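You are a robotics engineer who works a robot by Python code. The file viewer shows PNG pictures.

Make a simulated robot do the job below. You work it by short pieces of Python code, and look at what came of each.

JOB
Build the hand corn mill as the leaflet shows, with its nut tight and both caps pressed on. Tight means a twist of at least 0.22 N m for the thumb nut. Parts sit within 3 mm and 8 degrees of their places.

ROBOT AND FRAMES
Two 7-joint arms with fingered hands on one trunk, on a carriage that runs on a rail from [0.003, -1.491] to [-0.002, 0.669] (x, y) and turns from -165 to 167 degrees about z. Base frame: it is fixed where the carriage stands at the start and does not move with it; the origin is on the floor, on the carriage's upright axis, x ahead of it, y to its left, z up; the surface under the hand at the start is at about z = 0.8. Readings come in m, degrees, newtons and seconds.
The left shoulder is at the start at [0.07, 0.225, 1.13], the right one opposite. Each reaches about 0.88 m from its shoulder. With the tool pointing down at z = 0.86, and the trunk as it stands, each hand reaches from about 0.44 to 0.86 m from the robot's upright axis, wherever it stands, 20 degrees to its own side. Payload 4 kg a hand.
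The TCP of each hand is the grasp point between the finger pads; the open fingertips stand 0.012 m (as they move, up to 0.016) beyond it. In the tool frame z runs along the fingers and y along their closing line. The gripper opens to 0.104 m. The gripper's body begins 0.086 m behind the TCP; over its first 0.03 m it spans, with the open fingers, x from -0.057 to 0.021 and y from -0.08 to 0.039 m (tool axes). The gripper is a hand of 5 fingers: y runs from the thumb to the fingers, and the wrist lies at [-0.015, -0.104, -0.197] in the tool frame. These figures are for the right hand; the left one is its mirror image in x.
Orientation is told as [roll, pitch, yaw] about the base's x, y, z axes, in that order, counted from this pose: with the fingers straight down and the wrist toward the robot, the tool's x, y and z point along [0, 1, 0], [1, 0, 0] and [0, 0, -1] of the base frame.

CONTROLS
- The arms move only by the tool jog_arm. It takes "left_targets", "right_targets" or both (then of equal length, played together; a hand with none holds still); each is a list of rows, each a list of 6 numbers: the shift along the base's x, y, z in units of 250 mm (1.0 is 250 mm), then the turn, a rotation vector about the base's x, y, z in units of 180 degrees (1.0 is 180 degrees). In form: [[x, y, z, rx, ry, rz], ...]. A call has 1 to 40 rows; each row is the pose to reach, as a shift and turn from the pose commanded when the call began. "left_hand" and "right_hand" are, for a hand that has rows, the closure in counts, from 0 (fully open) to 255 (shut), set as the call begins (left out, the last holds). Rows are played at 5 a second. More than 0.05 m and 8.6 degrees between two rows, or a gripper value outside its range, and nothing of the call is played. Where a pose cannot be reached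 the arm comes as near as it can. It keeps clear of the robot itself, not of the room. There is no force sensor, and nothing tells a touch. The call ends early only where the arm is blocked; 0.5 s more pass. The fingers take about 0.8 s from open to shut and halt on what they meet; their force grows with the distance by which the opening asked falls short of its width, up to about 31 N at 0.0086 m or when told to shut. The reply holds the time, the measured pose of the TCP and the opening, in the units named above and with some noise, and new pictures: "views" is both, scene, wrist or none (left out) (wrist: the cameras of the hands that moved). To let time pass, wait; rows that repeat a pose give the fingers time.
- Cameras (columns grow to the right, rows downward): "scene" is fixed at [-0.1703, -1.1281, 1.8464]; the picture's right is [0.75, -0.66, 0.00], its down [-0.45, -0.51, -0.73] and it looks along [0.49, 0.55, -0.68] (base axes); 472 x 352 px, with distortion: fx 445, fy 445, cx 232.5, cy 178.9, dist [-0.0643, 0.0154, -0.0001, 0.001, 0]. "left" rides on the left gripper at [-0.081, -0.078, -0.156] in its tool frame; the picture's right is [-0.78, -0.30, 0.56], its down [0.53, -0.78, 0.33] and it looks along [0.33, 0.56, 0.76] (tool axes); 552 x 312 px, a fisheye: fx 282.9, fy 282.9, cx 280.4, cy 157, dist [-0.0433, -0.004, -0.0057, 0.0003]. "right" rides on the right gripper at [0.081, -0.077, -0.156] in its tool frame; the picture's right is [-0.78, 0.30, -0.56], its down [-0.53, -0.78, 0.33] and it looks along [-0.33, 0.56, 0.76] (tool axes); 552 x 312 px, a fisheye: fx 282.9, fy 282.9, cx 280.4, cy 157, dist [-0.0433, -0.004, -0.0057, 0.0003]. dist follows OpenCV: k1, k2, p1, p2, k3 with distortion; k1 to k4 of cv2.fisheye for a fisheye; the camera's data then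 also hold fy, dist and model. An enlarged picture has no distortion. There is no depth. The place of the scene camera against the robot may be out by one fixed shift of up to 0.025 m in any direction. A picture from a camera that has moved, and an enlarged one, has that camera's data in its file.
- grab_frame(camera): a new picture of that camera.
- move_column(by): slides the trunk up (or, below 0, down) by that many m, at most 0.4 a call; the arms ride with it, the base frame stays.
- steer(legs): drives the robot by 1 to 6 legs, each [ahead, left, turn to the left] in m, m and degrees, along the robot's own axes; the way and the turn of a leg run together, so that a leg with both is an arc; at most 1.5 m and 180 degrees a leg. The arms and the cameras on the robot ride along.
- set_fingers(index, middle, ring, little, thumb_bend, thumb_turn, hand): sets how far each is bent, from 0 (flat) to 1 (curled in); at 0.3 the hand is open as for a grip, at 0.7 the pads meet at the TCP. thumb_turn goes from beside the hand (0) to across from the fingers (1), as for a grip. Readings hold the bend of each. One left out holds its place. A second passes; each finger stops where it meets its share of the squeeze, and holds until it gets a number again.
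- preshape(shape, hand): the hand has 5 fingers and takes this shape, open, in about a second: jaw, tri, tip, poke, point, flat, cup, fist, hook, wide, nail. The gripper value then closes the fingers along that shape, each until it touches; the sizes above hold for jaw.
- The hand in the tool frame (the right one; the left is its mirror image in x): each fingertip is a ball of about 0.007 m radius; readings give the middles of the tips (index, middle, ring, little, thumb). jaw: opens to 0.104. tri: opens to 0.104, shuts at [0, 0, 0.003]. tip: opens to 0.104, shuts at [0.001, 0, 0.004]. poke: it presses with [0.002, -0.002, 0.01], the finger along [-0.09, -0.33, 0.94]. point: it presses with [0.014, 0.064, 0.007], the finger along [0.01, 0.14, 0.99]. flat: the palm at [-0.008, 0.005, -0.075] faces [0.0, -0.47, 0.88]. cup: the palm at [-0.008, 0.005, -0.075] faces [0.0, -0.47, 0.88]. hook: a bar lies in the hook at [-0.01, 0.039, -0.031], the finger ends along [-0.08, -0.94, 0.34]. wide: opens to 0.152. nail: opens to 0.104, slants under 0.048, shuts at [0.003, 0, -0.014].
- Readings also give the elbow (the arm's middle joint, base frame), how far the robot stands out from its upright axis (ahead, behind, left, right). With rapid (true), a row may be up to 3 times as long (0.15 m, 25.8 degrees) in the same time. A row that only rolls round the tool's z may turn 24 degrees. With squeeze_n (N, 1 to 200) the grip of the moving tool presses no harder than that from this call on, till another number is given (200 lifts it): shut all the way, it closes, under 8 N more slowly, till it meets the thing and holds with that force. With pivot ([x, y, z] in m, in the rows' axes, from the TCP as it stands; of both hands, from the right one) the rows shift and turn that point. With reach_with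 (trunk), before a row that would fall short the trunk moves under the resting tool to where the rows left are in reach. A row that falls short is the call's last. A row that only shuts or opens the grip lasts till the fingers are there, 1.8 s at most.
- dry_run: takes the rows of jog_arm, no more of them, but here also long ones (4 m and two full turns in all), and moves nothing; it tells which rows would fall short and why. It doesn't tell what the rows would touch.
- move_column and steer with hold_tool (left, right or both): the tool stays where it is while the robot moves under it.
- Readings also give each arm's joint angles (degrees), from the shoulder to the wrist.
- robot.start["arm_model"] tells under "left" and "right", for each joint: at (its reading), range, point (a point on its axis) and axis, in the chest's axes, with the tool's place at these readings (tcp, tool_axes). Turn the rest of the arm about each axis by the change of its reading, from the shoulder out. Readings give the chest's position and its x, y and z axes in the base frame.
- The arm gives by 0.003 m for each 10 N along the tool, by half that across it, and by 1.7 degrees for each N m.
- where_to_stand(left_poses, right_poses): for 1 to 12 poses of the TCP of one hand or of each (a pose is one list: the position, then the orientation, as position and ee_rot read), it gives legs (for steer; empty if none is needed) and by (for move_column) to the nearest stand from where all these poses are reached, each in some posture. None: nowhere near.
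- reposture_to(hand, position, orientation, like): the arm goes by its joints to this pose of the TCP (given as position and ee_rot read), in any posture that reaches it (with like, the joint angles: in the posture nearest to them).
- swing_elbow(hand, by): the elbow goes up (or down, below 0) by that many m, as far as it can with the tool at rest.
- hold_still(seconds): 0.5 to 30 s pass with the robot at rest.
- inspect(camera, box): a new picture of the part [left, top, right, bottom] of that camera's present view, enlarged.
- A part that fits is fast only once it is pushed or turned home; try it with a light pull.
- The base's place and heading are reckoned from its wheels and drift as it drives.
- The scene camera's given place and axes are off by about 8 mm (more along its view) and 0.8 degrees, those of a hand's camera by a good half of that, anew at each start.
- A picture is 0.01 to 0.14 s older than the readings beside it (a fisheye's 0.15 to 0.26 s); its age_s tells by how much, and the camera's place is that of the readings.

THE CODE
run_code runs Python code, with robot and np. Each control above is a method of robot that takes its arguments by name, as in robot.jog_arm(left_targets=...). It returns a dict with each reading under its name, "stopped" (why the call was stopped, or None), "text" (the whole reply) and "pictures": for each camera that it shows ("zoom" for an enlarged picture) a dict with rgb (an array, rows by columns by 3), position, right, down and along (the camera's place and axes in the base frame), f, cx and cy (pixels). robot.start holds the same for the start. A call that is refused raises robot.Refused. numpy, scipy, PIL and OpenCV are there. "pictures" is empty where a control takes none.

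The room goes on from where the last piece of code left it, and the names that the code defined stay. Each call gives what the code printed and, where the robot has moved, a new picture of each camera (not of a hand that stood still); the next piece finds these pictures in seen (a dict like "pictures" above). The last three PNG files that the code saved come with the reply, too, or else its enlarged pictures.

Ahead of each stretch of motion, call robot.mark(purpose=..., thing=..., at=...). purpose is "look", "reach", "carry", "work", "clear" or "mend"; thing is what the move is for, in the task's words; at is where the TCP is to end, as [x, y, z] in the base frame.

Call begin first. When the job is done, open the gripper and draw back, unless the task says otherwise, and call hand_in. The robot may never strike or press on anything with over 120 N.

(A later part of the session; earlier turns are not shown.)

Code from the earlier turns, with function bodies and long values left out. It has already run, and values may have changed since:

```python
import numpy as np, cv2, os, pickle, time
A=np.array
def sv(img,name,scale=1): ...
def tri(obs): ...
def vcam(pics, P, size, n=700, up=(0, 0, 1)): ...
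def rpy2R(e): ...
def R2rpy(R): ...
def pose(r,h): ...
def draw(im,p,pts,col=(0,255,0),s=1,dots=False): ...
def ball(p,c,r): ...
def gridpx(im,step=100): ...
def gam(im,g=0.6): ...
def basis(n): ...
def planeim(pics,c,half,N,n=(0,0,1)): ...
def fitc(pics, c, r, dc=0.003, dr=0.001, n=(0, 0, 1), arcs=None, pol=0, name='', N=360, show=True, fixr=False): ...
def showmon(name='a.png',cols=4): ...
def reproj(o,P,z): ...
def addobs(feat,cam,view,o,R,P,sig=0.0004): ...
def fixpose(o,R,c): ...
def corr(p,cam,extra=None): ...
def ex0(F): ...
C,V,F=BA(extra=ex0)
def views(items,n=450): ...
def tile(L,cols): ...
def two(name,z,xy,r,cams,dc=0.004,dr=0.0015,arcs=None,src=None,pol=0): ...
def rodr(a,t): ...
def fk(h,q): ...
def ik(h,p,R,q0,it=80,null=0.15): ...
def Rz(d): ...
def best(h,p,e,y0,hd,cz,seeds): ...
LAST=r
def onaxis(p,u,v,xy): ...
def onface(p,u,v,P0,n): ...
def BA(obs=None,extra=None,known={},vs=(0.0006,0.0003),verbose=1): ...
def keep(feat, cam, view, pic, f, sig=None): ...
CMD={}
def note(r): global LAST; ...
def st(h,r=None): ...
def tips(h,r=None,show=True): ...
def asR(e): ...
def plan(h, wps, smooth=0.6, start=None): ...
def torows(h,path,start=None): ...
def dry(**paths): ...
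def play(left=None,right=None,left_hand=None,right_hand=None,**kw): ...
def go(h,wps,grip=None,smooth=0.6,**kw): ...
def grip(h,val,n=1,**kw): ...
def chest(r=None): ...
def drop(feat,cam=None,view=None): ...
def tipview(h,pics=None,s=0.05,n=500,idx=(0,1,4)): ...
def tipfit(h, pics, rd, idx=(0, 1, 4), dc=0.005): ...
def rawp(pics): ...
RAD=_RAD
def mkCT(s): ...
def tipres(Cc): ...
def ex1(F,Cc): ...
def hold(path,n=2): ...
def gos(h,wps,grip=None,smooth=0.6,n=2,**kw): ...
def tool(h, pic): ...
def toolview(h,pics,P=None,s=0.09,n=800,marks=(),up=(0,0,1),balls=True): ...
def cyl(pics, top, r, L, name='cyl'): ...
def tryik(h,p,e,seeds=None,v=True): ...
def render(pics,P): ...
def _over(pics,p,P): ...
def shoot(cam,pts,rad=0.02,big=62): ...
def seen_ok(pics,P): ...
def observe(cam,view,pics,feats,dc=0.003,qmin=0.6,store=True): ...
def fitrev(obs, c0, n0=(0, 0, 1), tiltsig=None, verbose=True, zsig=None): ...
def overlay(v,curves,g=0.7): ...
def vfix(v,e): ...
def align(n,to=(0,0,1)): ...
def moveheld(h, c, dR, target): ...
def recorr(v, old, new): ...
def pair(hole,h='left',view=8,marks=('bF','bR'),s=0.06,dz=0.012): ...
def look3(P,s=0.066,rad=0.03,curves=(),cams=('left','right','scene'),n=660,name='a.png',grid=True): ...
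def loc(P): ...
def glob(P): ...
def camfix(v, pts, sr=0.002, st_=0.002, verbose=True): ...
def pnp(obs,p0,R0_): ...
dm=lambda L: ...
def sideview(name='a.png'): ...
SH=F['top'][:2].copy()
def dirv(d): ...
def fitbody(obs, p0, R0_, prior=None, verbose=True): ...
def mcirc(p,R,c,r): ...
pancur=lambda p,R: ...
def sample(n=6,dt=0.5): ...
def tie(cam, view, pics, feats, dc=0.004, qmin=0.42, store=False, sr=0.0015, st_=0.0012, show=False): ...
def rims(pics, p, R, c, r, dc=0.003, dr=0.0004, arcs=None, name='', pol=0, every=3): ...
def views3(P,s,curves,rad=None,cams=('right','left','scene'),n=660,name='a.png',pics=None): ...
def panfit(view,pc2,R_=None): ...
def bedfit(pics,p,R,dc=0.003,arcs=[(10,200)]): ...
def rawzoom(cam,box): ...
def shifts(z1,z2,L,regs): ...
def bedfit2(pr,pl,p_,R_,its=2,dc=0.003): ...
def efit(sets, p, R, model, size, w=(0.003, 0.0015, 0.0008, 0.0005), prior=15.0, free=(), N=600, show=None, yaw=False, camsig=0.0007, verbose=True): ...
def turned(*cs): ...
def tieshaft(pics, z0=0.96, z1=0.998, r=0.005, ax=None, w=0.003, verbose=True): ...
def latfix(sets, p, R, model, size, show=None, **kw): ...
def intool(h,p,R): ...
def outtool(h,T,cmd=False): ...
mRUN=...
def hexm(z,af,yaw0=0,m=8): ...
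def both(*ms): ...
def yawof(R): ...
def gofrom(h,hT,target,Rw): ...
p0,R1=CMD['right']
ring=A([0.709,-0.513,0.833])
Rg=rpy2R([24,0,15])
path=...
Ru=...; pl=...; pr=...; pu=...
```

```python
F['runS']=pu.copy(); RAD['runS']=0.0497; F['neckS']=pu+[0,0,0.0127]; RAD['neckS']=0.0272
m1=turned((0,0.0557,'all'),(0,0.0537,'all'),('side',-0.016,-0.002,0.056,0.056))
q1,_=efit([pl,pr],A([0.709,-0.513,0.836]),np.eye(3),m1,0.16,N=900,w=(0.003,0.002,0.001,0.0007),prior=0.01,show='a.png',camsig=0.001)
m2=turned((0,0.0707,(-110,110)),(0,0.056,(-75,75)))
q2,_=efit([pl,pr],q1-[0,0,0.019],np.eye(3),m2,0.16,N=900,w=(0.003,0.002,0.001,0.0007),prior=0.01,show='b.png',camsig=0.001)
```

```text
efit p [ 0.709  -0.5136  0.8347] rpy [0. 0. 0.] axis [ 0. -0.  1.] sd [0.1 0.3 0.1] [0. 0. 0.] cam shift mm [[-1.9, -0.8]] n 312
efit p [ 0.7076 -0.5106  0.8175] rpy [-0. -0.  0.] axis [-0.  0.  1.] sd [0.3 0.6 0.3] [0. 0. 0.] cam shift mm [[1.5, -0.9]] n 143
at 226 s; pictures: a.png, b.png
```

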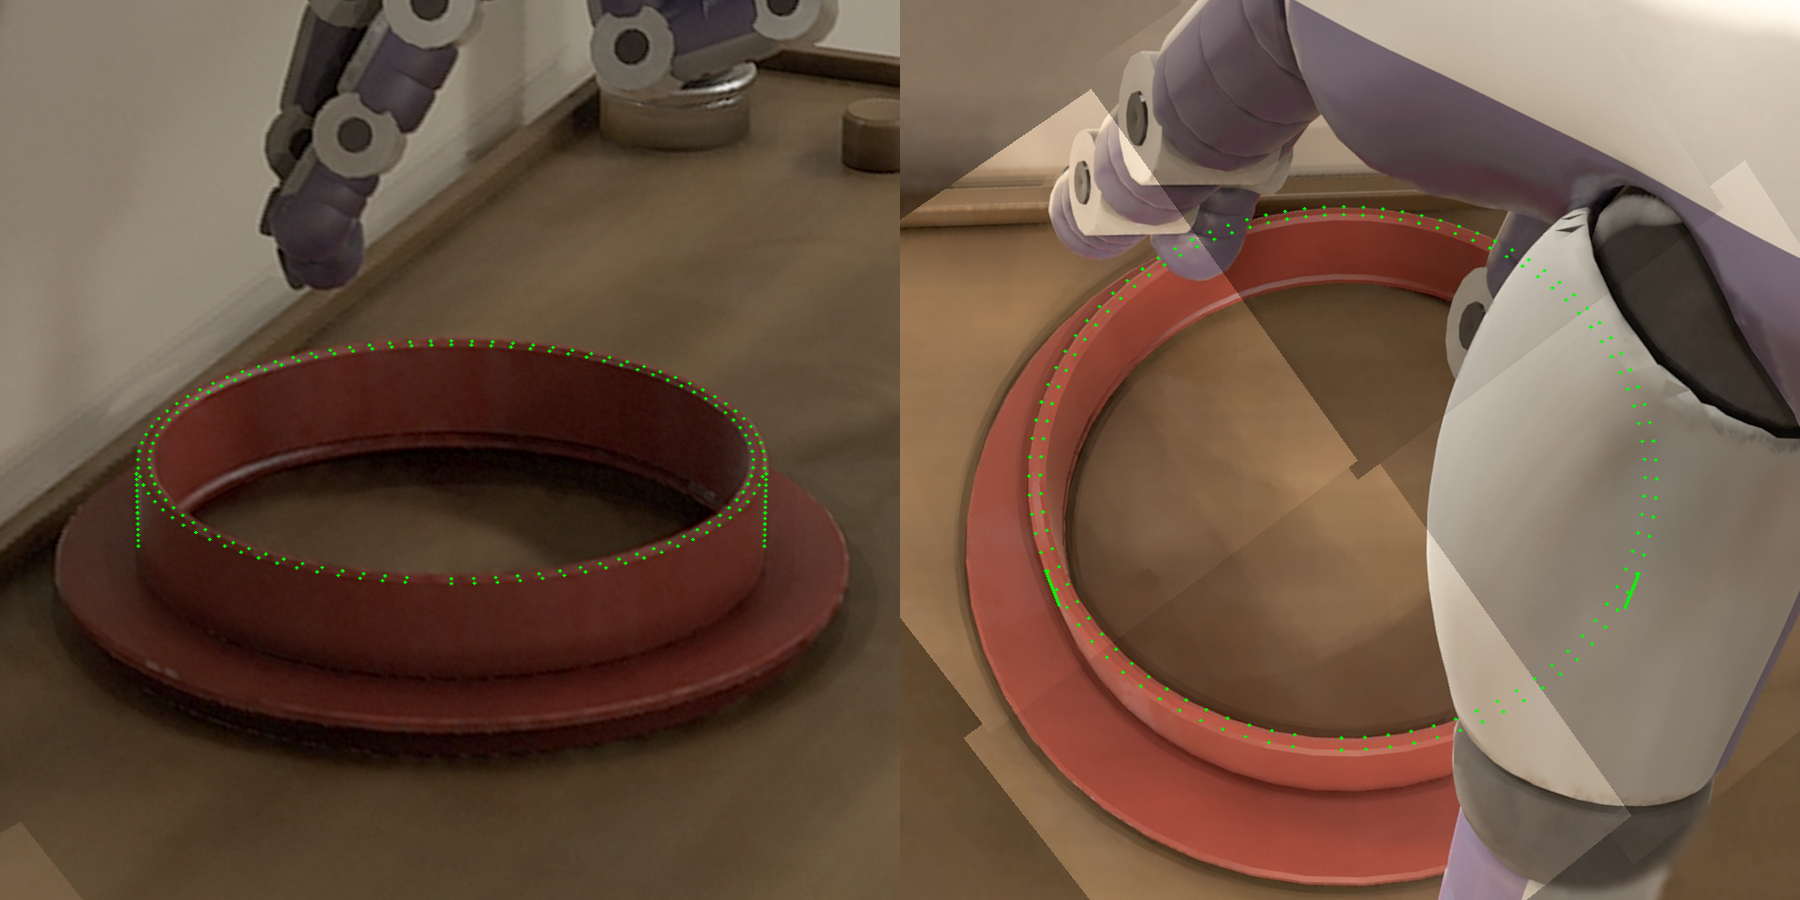

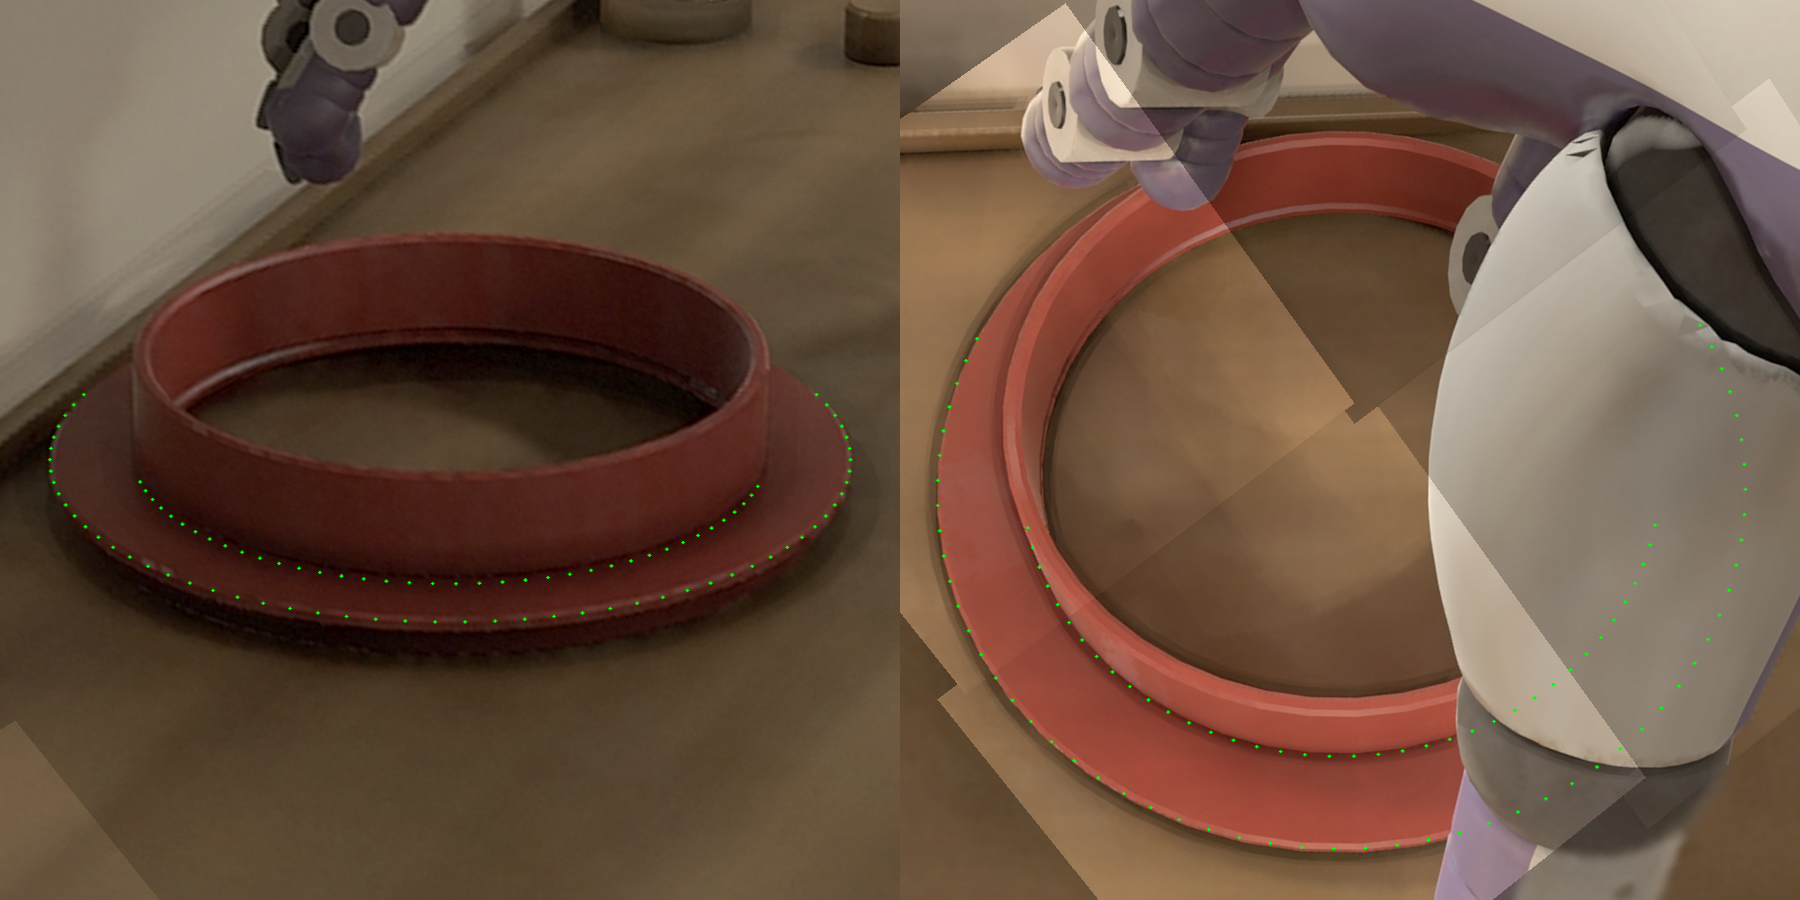

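```python
pm,Rm=pose(LAST,'right')
cc=A([0.70,-0.53,0.95]); pl=shoot('left',[(cc,0.13)]); pr=shoot('right',[(A([0.745,-0.555,0.96]),0.04)]); ps=shoot('scene',[(A([0.745,-0.555,0.96]),0.05)])
v=vcam(pl,cc,0.28,1000)
cur=[]
for y in (0,0.02,0.04,0.06): cur.append(pm+A([[0.012,y,-0.16],[0.012,y,0]])@Rm.T)
for z in (-0.06,-0.08,-0.1,-0.12,-0.14): cur.append(pm+A([[0.012,-0.04,z],[0.012,0.06,z]])@Rm.T)
im=overlay(v,cur); sv(gridpx(im),'a.png')
vS=vcam(pr,A([0.745,-0.555,0.96]),0.08,600); vC=vcam(ps,A([0.745,-0.555,0.96]),0.1,600)
sv(np.hstack([gridpx(gam(vS['rgb'])),gridpx(gam(vC['rgb']))]),'b.png')
```

```text
at 226 s; pictures: a.png, b.png
```

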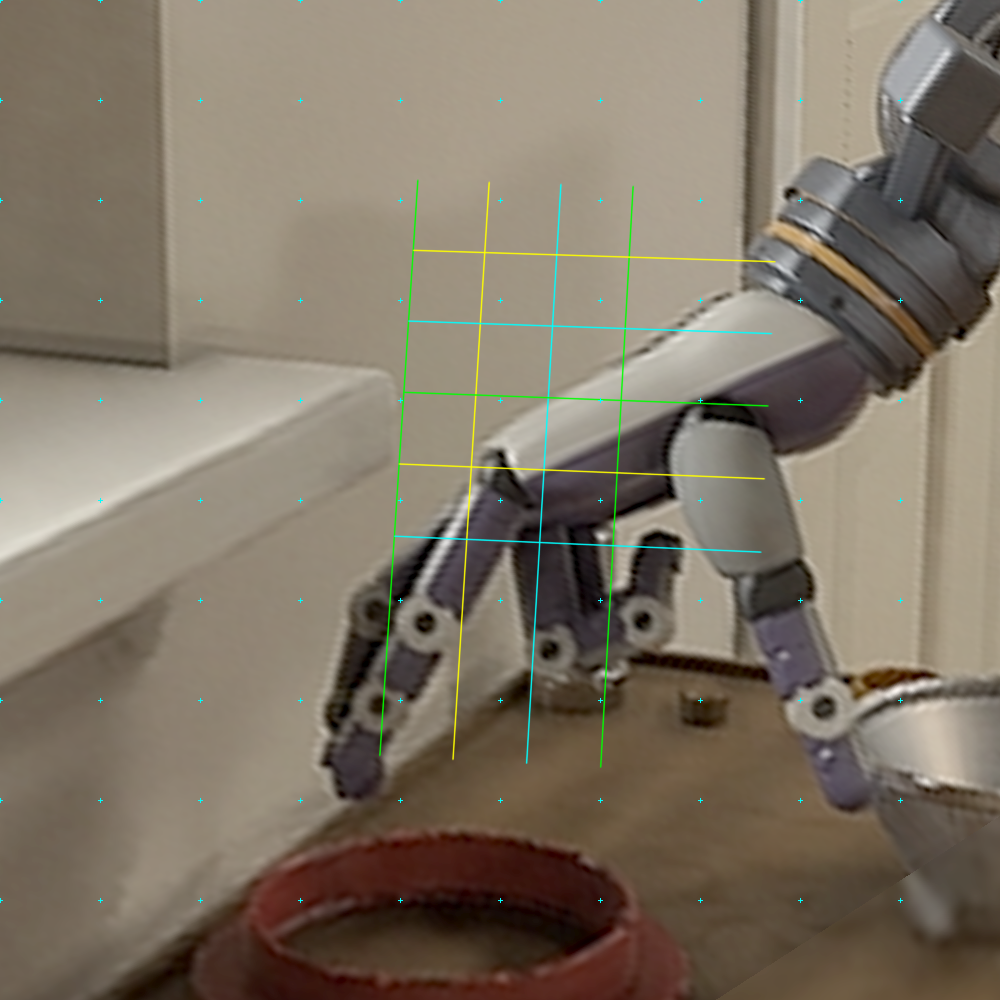

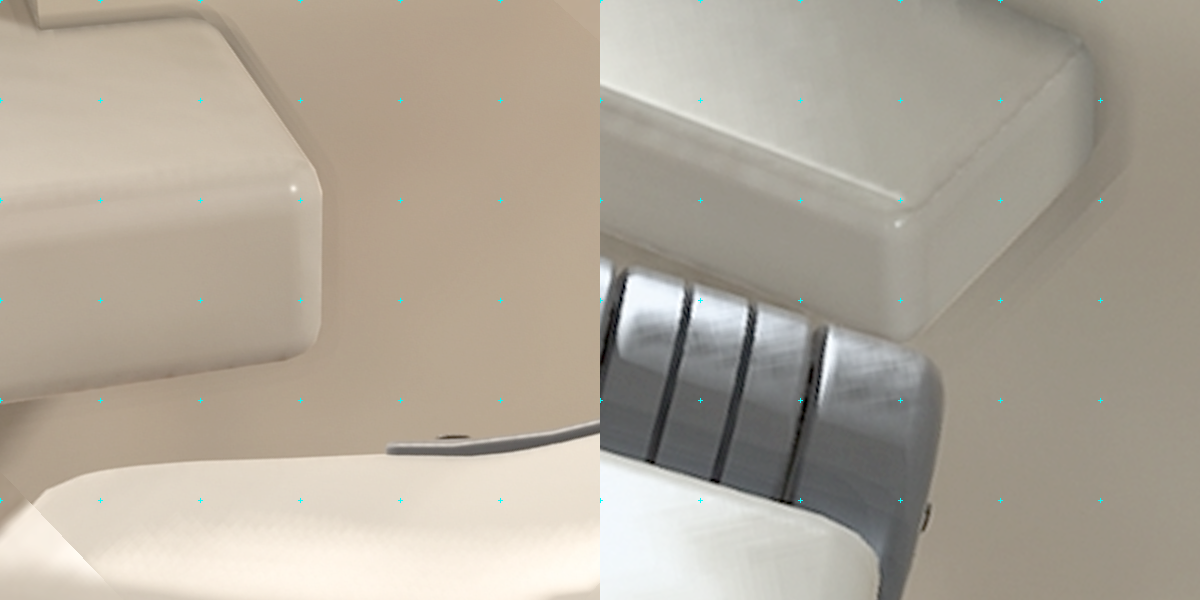

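```python
ring=A([0.7087,-0.5125,0.835]); Rg=rpy2R([24,-1.8,-12])
Tc=A([[8.5,62,2],[-8.7,61.5,4],[0,-62,1.5]])/1000; To=tips('right')[[0,1,4]]
pg=A([ring[0],ring[1],0.8300])-Rg@A([-0.002,0.0005,0.002]); pg[2]=0.8334
print(pg,((pg+Tc@Rg.T-ring)*1000).round(1),((pg+To@Rg.T-ring)*1000).round(1))
print('back',pg+A([[0.012,0.037,-0.087],[0.02,0.02,-0.098],[-0.04,0.035,-0.085]])@Rg.T)
path=hold(plan('right',[(pg+[-0.012,0,0.030],Rg,0.1),(pg+[0,0,0.022],Rg,0.06)],smooth=0.6),3)
if dry(right=path+plan('right',[(pg,Rg,0.1)],start=path[-1])):
    play(right=path); T=tips('right')
    mRING=turned((0,0.0555,'all'),(0,0.0537,'all'),(-0.018,0.0705,(-110,110)),(-0.018,0.0562,(-70,70)),('side',-0.016,-0.002,0.0562,0.0562))
    pr=shoot('right',[(ring,0.08)]); pl=shoot('left',[(ring,0.09)])
    q,_=efit([pr,pl],ring,np.eye(3),mRING,0.18,N=900,w=(0.003,0.002,0.001,0.0007),prior=0.01,show='a.png',camsig=0.002)
    p,R=pose(LAST,'right'); print(((p+T[[0,1,4]]@R.T-q)*1000).round(1), 'tcp-q',((p-q)*1000).round(1),'want',((pg-ring)*1000).round(1))
```

```text
right fingers bend [0.23, 0.25, 1.0, 1.0, 0.25, 0.99] tips mm [[6.2, 67.6, -1.5], [-11.1, 67.7, 3.4], [-24.8, -8.3, -62.4], [-34.9, -9.2, -66.7], [-4.6, -67.4, -2.7]]
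[ 0.7083 -0.5114  0.8334] [[ 62.   -3.4   2. ]
 [ 58.7 -17.9  -6.9]
 [-60.8  14.6  -4.9]] [[ 66.7  -8.    4.4]
 [ 64.2 -21.6  -7.1]
 [-67.4   9.9  -3.1]]
back [[ 0.7368 -0.5424  0.9189]
 [ 0.7204 -0.536   0.9316]
 [ 0.7259 -0.5878  0.8959]]
dry right 16 every row is in reach
right t 228.6 [0.7077, -0.5104, 0.8554] [24.0, -1.6, -11.7] open 0.1204 off mm [-0.6  1.   0. ] deg [0.  0.2 0.3] q [67.3, 57.3, -88.3, 82.3, 54.1, -30.6, 71.3] elbow [0.3239, -0.7348, 1.1335] chest z 1.2105
right fingers bend [0.23, 0.25, 1.0, 1.0, 0.24, 0.99] tips mm [[6.2, 67.6, -1.5], [-11.1, 67.7, 3.4], [-24.8, -8.3, -62.4], [-34.9, -9.2, -66.7], [-4.6, -67.4, -2.7]]
efit p [ 0.7083 -0.5126  0.8355] rpy [-0.  0.  0.] axis [0. 0. 1.] sd [0.1 0.1 0.1] [0. 0. 0.] cam shift mm [[-2.1, 1.8]] n 458
[[ 66.5  -6.5  25.7]
 [ 64.1 -20.1  14.2]
 [-67.7  10.7  18.6]] tcp-q [-0.6  2.2 19.9] want [-0.4  1.1 -1.6]
at 229 s; pictures: scene, right, a.png
```

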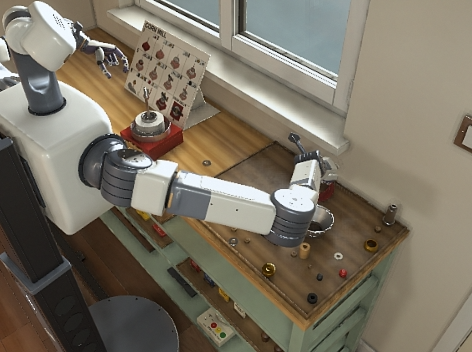

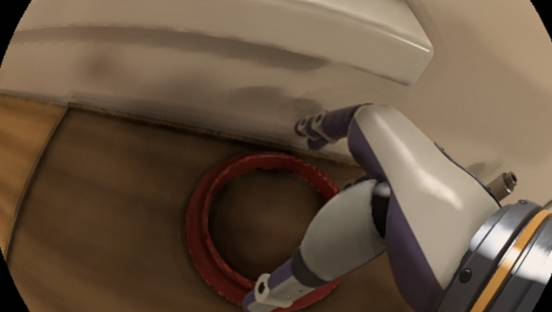

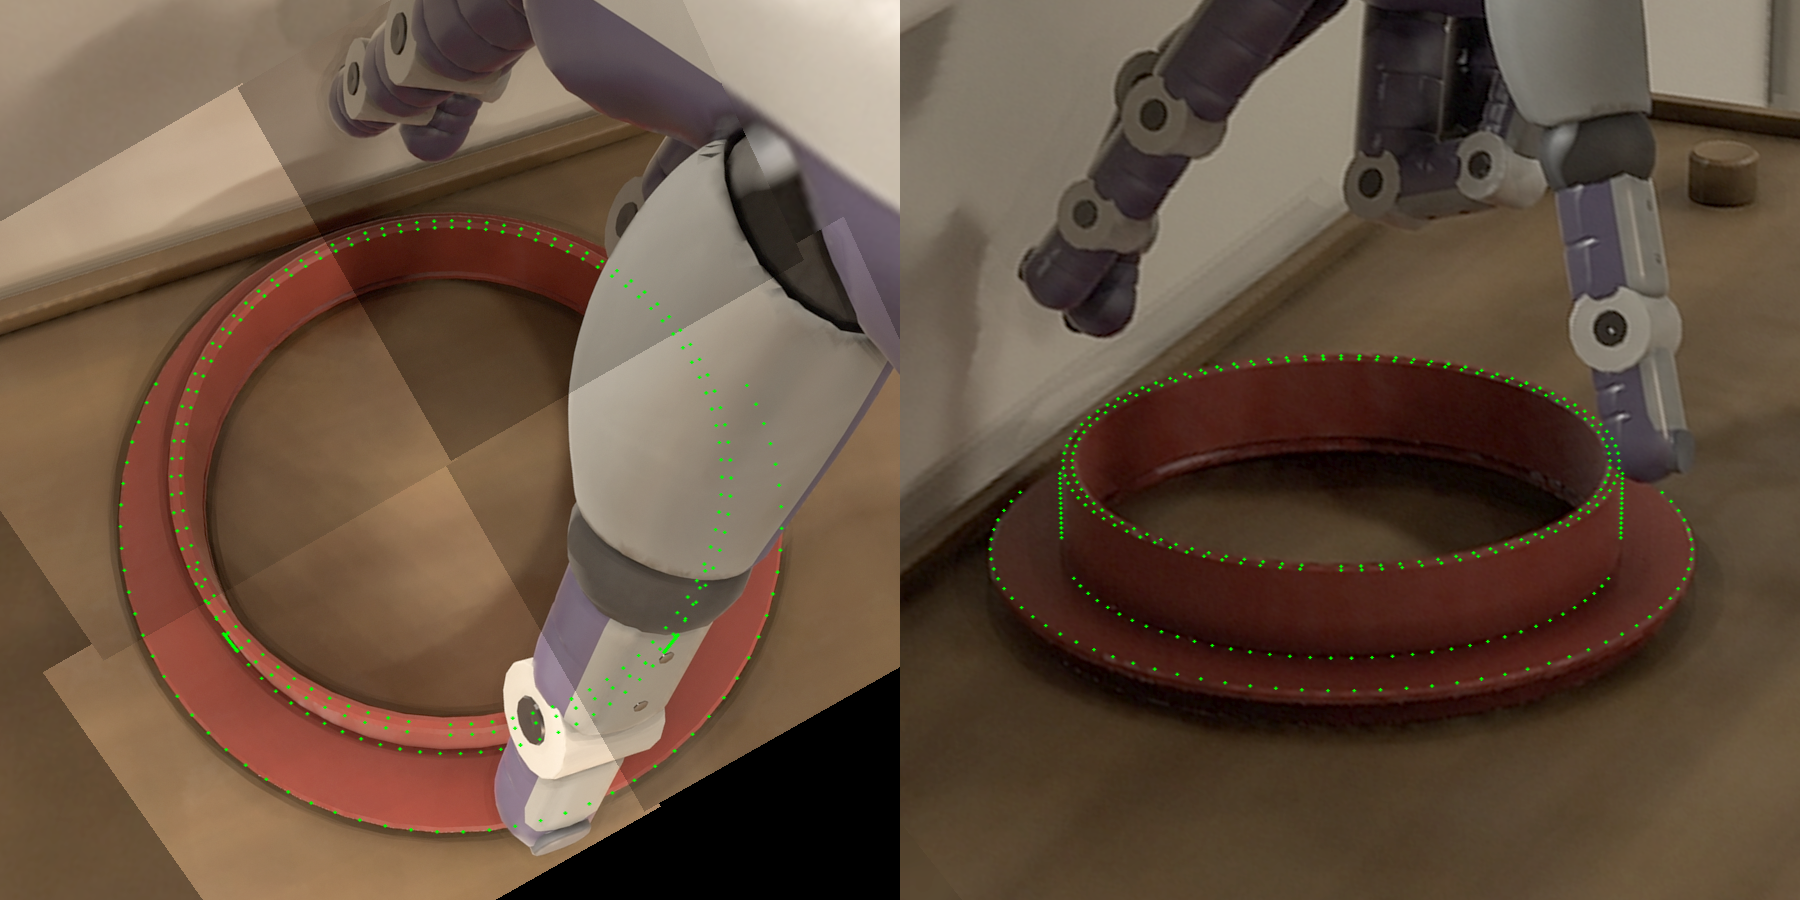

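```python
p0,_=CMD['right']; Rg=rpy2R([24,-2.5,-12]); p1=p0+[0.0,-0.0011,-0.0255]
r=gos('right',[(p1+[0,0,0.008],Rg,0.05),(p1,Rg,0.02)],n=2); tips('right')
grip('right',255,9,squeeze_n=200); T=tips('right',show=False)
pr=shoot('right',[(ring,0.08)]); pl=shoot('left',[(ring,0.09)])
q,Rq=efit([pr,pl],ring,np.eye(3),mRING,0.18,N=900,w=(0.003,0.002,0.001,0.0007),show='a.png',camsig=0.002)
p,R=pose(LAST,'right'); print(((p+T[[0,1,4]]@R.T-q)*1000).round(1))
```

```text
right t 230.5 [0.708, -0.5136, 0.8294] [24.0, -2.5, -12.0] open 0.1204 off mm [-0.3 -1.1 -0.5] deg [0. 0. 0.] q [66.1, 56.4, -90.6, 80.8, 48.7, -27.3, 76.5] elbow [0.3237, -0.7328, 1.1222] chest z 1.2072
right fingers bend [0.23, 0.25, 1.0, 1.0, 0.24, 0.99] tips mm [[6.2, 67.6, -1.5], [-11.1, 67.7, 3.4], [-24.8, -8.3, -62.4], [-34.9, -9.2, -66.7], [-4.6, -67.4, -2.7]]
right t 232.6 [0.7071, -0.5138, 0.8323] [24.1, -2.9, -12.1] open 0.1041 off mm [-1.2 -1.3  2.4] deg [ 0.  -0.4 -0.1] q [66.1, 56.5, -90.5, 80.9, 48.4, -27.3, 76.8] elbow [0.321, -0.7332, 1.1243] chest z 1.2072
right tri bend [0.28, 0.3, 1.0, 1.0, 0.3, 0.98] tips mm [[9.7, 60.2, 2.4], [-8.9, 60.0, 4.3], [-25.8, -5.5, -64.2], [-37.8, -5.2, -71.5], [-2.7, -61.2, 1.2]]
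efit p [ 0.7081 -0.5113  0.8376] rpy [-0.3 -0.4  0. ] axis [-0.006  0.005  1.   ] sd [0.1 0.1 0.1] [0.1 0.1 0.1] cam shift mm [[1.8, 1.6]] n 435
[[ 59.7  -5.5  -0.5]
 [ 56.6 -21.4  -9.8]
 [-61.1   8.3 -10.6]]
at 233 s; pictures: scene, right, a.png
```

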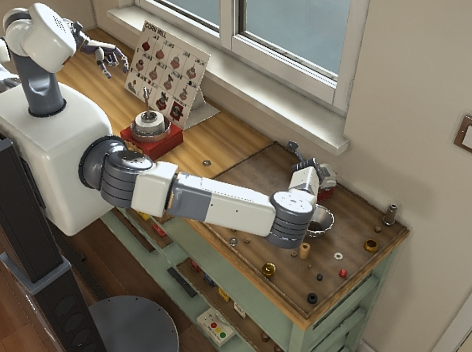

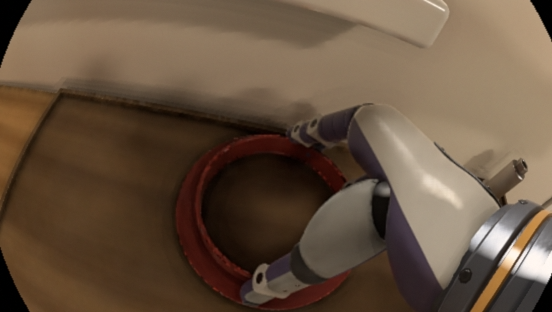

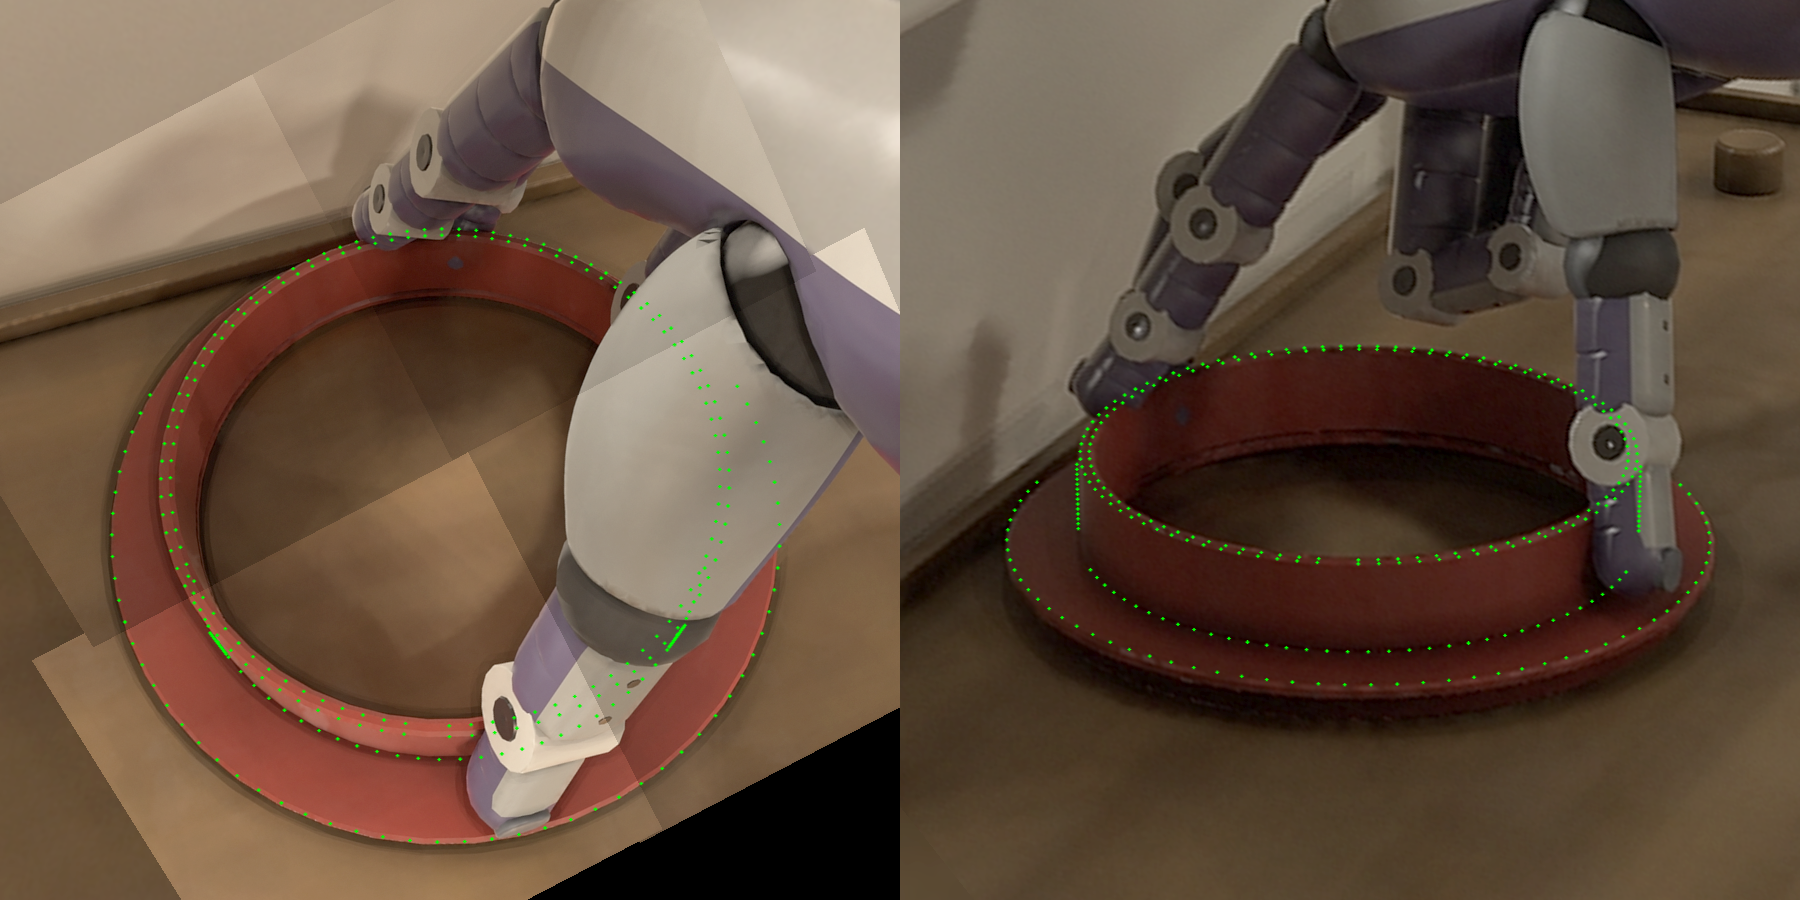

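```python
robot.mark(purpose='carry',thing='red ring',at=[SH[0],SH[1],0.905])
hT=intool('right',q,Rq); p1=CMD['right'][0]
r=gos('right',[(p1+[0,0,0.012],Rg,0.03),(p1+[-0.03,0.02,0.035],Rg,0.08)],n=4); T=tips('right')
q,Rq=outtool('right',hT)
pr=shoot('right',[(q,0.08)]); pl=shoot('left',[(q,0.09)])
q,Rq=efit([pr,pl],q,Rq,mRING,0.18,N=900,w=(0.004,0.003,0.002,0.001,0.0007),show='a.png',camsig=0.002)
p,R=pose(LAST,'right'); print(((p+T[[0,1,4]]@R.T-q)@Rq*1000).round(1)); print(hT[0]); hT=intool('right',q,Rq); print(hT[0])
```

```text
right t 235.2 [0.6779, -0.4927, 0.8639] [23.9, -2.6, -12.1] open 0.0962 off mm [-0.4 -0.2 -1. ] deg [-0.1 -0.1 -0.1] q [66.6, 60.5, -87.7, 92.4, 43.7, -35.0, 82.5] elbow [0.3087, -0.746, 1.1321] chest z 1.2072
right tri bend [0.47, 0.25, 1.0, 1.0, 0.34, 0.99] tips mm [[7.1, 33.1, 8.0], [-7.3, 66.5, 1.5], [-25.0, -4.1, -66.2], [-37.8, -5.2, -71.5], [-2.8, -50.7, 4.7]]
efit p [ 0.6791 -0.4926  0.8736] rpy [-1.3 -1.4  0. ] axis [-0.025  0.023  0.999] sd [0.1 0.1 0.2] [0.1 0.1 0.1] cam shift mm [[-4.0, 4.9]] n 327
[[ 33.1   2.8 -13.4]
 [ 62.4 -19.7 -13. ]
 [-51.   10.2 -15.9]]
[ 0.0046  0.0008 -0.0037]
[ 0.0042  0.0016 -0.0087]
at 235 s; pictures: scene, right, a.png
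```

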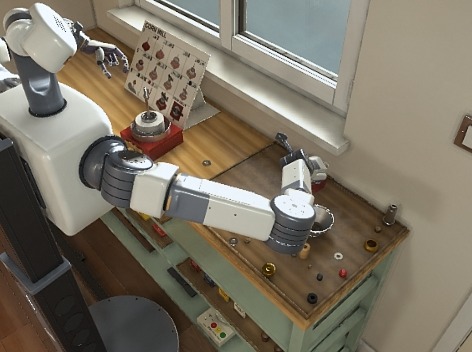

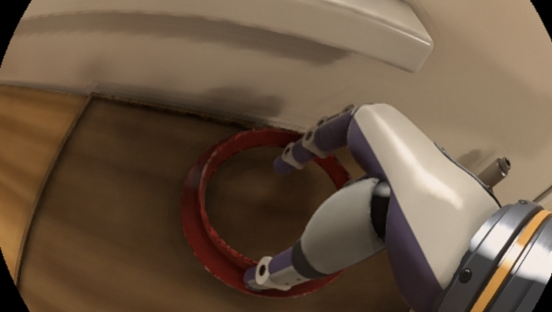

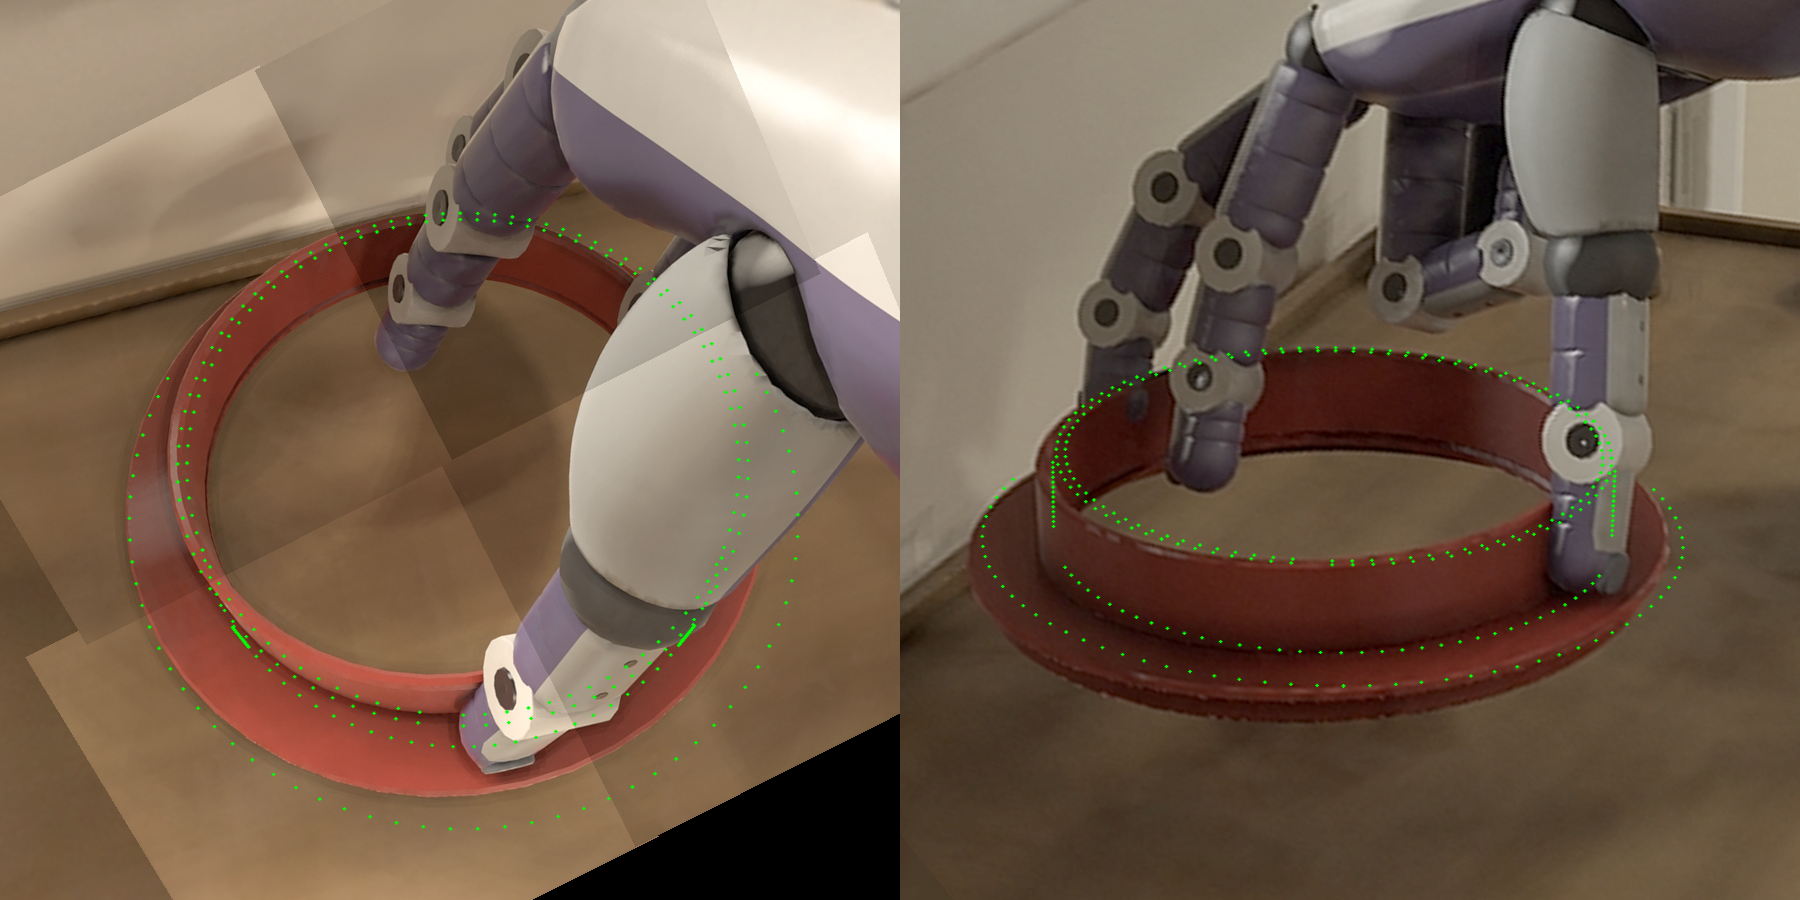

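```python
pm,Rm=pose(LAST,'right')
q,Rq=efit([pr,pl],q+Rm[:,1]*0.008-[0,0,0.003],np.eye(3),mRING,0.18,N=900,w=(0.004,0.003,0.002,0.001,0.0007),show='b.png',camsig=0.002)
print(((pm+T[[0,1,4]]@Rm.T-q)@Rq*1000).round(1))
dR=align(Rq[:,2]); p1,R1=moveheld('right',q+CMD['right'][0]-pm,dR,[q[0],q[1],0.8352]); print(p1,R2rpy(R1))
```

```text
efit p [ 0.687  -0.4914  0.87  ] rpy [0.8 0.7 0. ] axis [ 0.012 -0.014  1.   ] sd [0.1 0.1 0.1] [0.1 0.1 0.1] cam shift mm [[0.5, 0.3]] n 344
[[ 25.6   1.1  -8.8]
 [ 54.8 -21.3  -6.5]
 [-58.4   8.4 -14.7]]
[ 0.678  -0.4928  0.829 ] [ 23.362   -3.3364 -11.9675]
at 235 s; pictures: b.png
```

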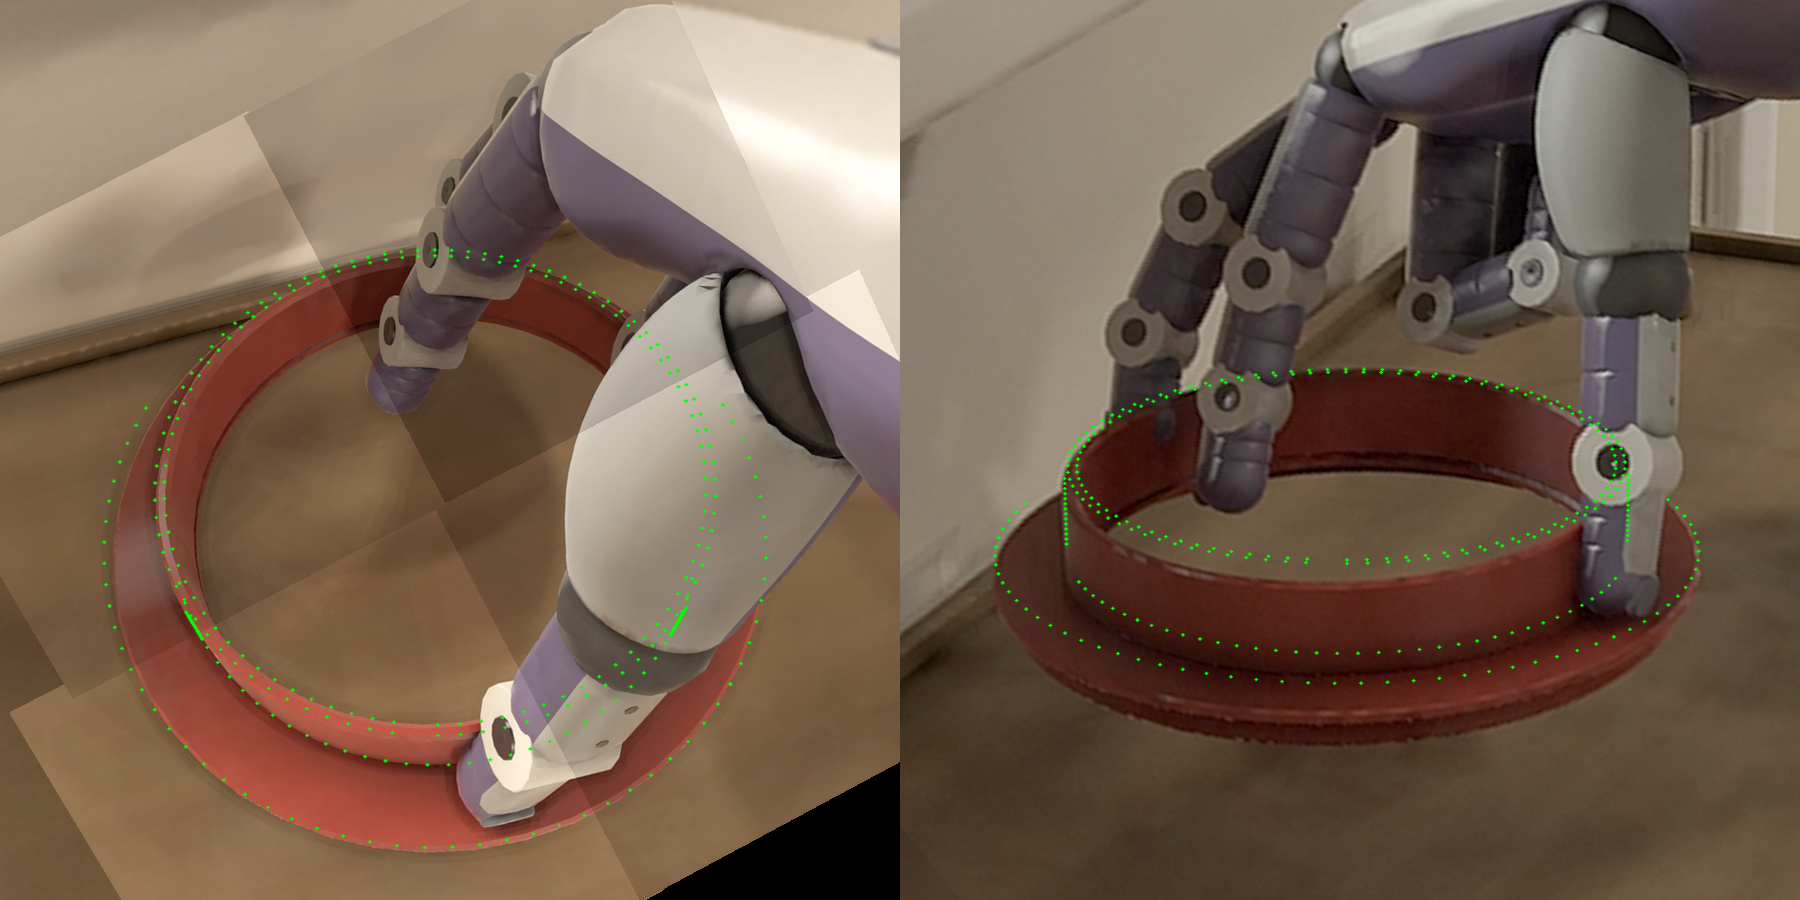

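```python
robot.mark(purpose='mend',thing='red ring',at=[0.686,-0.491,0.83])
p0,R1=CMD['right']; p1=p0-[0,0,0.0338]
r=gos('right',[(p1+[0,0,0.008],R1,0.04),(p1,R1,0.015)],n=2); tips('right')
note(robot.set_fingers(index=0.45,middle=0.2,thumb_bend=0.24,hand='right')); tips('right')
r=gos('right',[(p1+[0,0,0.024],R1,0.06)],n=1)
note(robot.set_fingers(index=0.12,middle=0.25,thumb_bend=0.2,hand='right')); T=tips('right')
q=A([0.687,-0.491,0.835])
pr=shoot('right',[(q,0.085)]); pl=shoot('left',[(q,0.09)])
q,Rq=efit([pr,pl],q,np.eye(3),mRING,0.18,N=900,w=(0.005,0.003,0.002,0.001,0.0007),prior=0.01,show='a.png',camsig=0.002)
p,R=pose(LAST,'right'); print(((p+T[[0,1,4]]@R.T-q)*1000).round(1))
```

```text
right t 237.6 [0.6787, -0.4926, 0.8334] [24.0, -3.1, -12.2] open 0.0961 off mm [ 0.4 -0.1  2.3] deg [-0.1 -0.6 -0.2] q [62.4, 58.5, -86.9, 89.3, 38.9, -32.1, 85.3] elbow [0.3087, -0.741, 1.1169] chest z 1.2076
right tri bend [0.47, 0.27, 1.0, 1.0, 0.34, 0.99] tips mm [[7.1, 33.1, 8.0], [-7.9, 64.7, 4.1], [-25.0, -4.1, -66.2], [-37.8, -5.2, -71.5], [-1.1, -53.6, 2.8]]
right fingers bend [0.45, 0.2, 1.0, 1.0, 0.16, 0.99] tips mm [[6.0, 40.5, 4.4], [-11.4, 76.9, -0.3], [-25.0, -4.1, -66.2], [-37.8, -5.2, -71.5], [-6.0, -64.8, -0.9]]
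right t 240.0 [0.6788, -0.493, 0.8563] [24.0, -2.8, -12.2] open 0.0899 off mm [ 0.5 -0.5  1.2] deg [-0.1 -0.3 -0.2] q [64.8, 60.0, -86.6, 91.6, 42.7, -34.5, 82.6] elbow [0.3097, -0.7448, 1.1251] chest z 1.2077
right fingers bend [0.14, 0.25, 1.0, 1.0, 0.26, 1.0] tips mm [[8.1, 80.9, -9.3], [-10.9, 67.4, 1.9], [-25.0, -4.1, -66.2], [-37.8, -5.2, -71.5], [-7.5, -66.7, -1.9]]
efit p [ 0.6853 -0.4903  0.8347] rpy [ 0.  0. -0.] axis [ 0. -0.  1.] sd [0.1 0.1 0.2] [0. 0. 0.] cam shift mm [[1.3, -0.4]] n 456
[[ 72.6 -16.   36.9]
 [ 57.6 -25.9  18.3]
 [-73.3   3.8  17.1]]
at 241 s; pictures: scene, right, a.png
```

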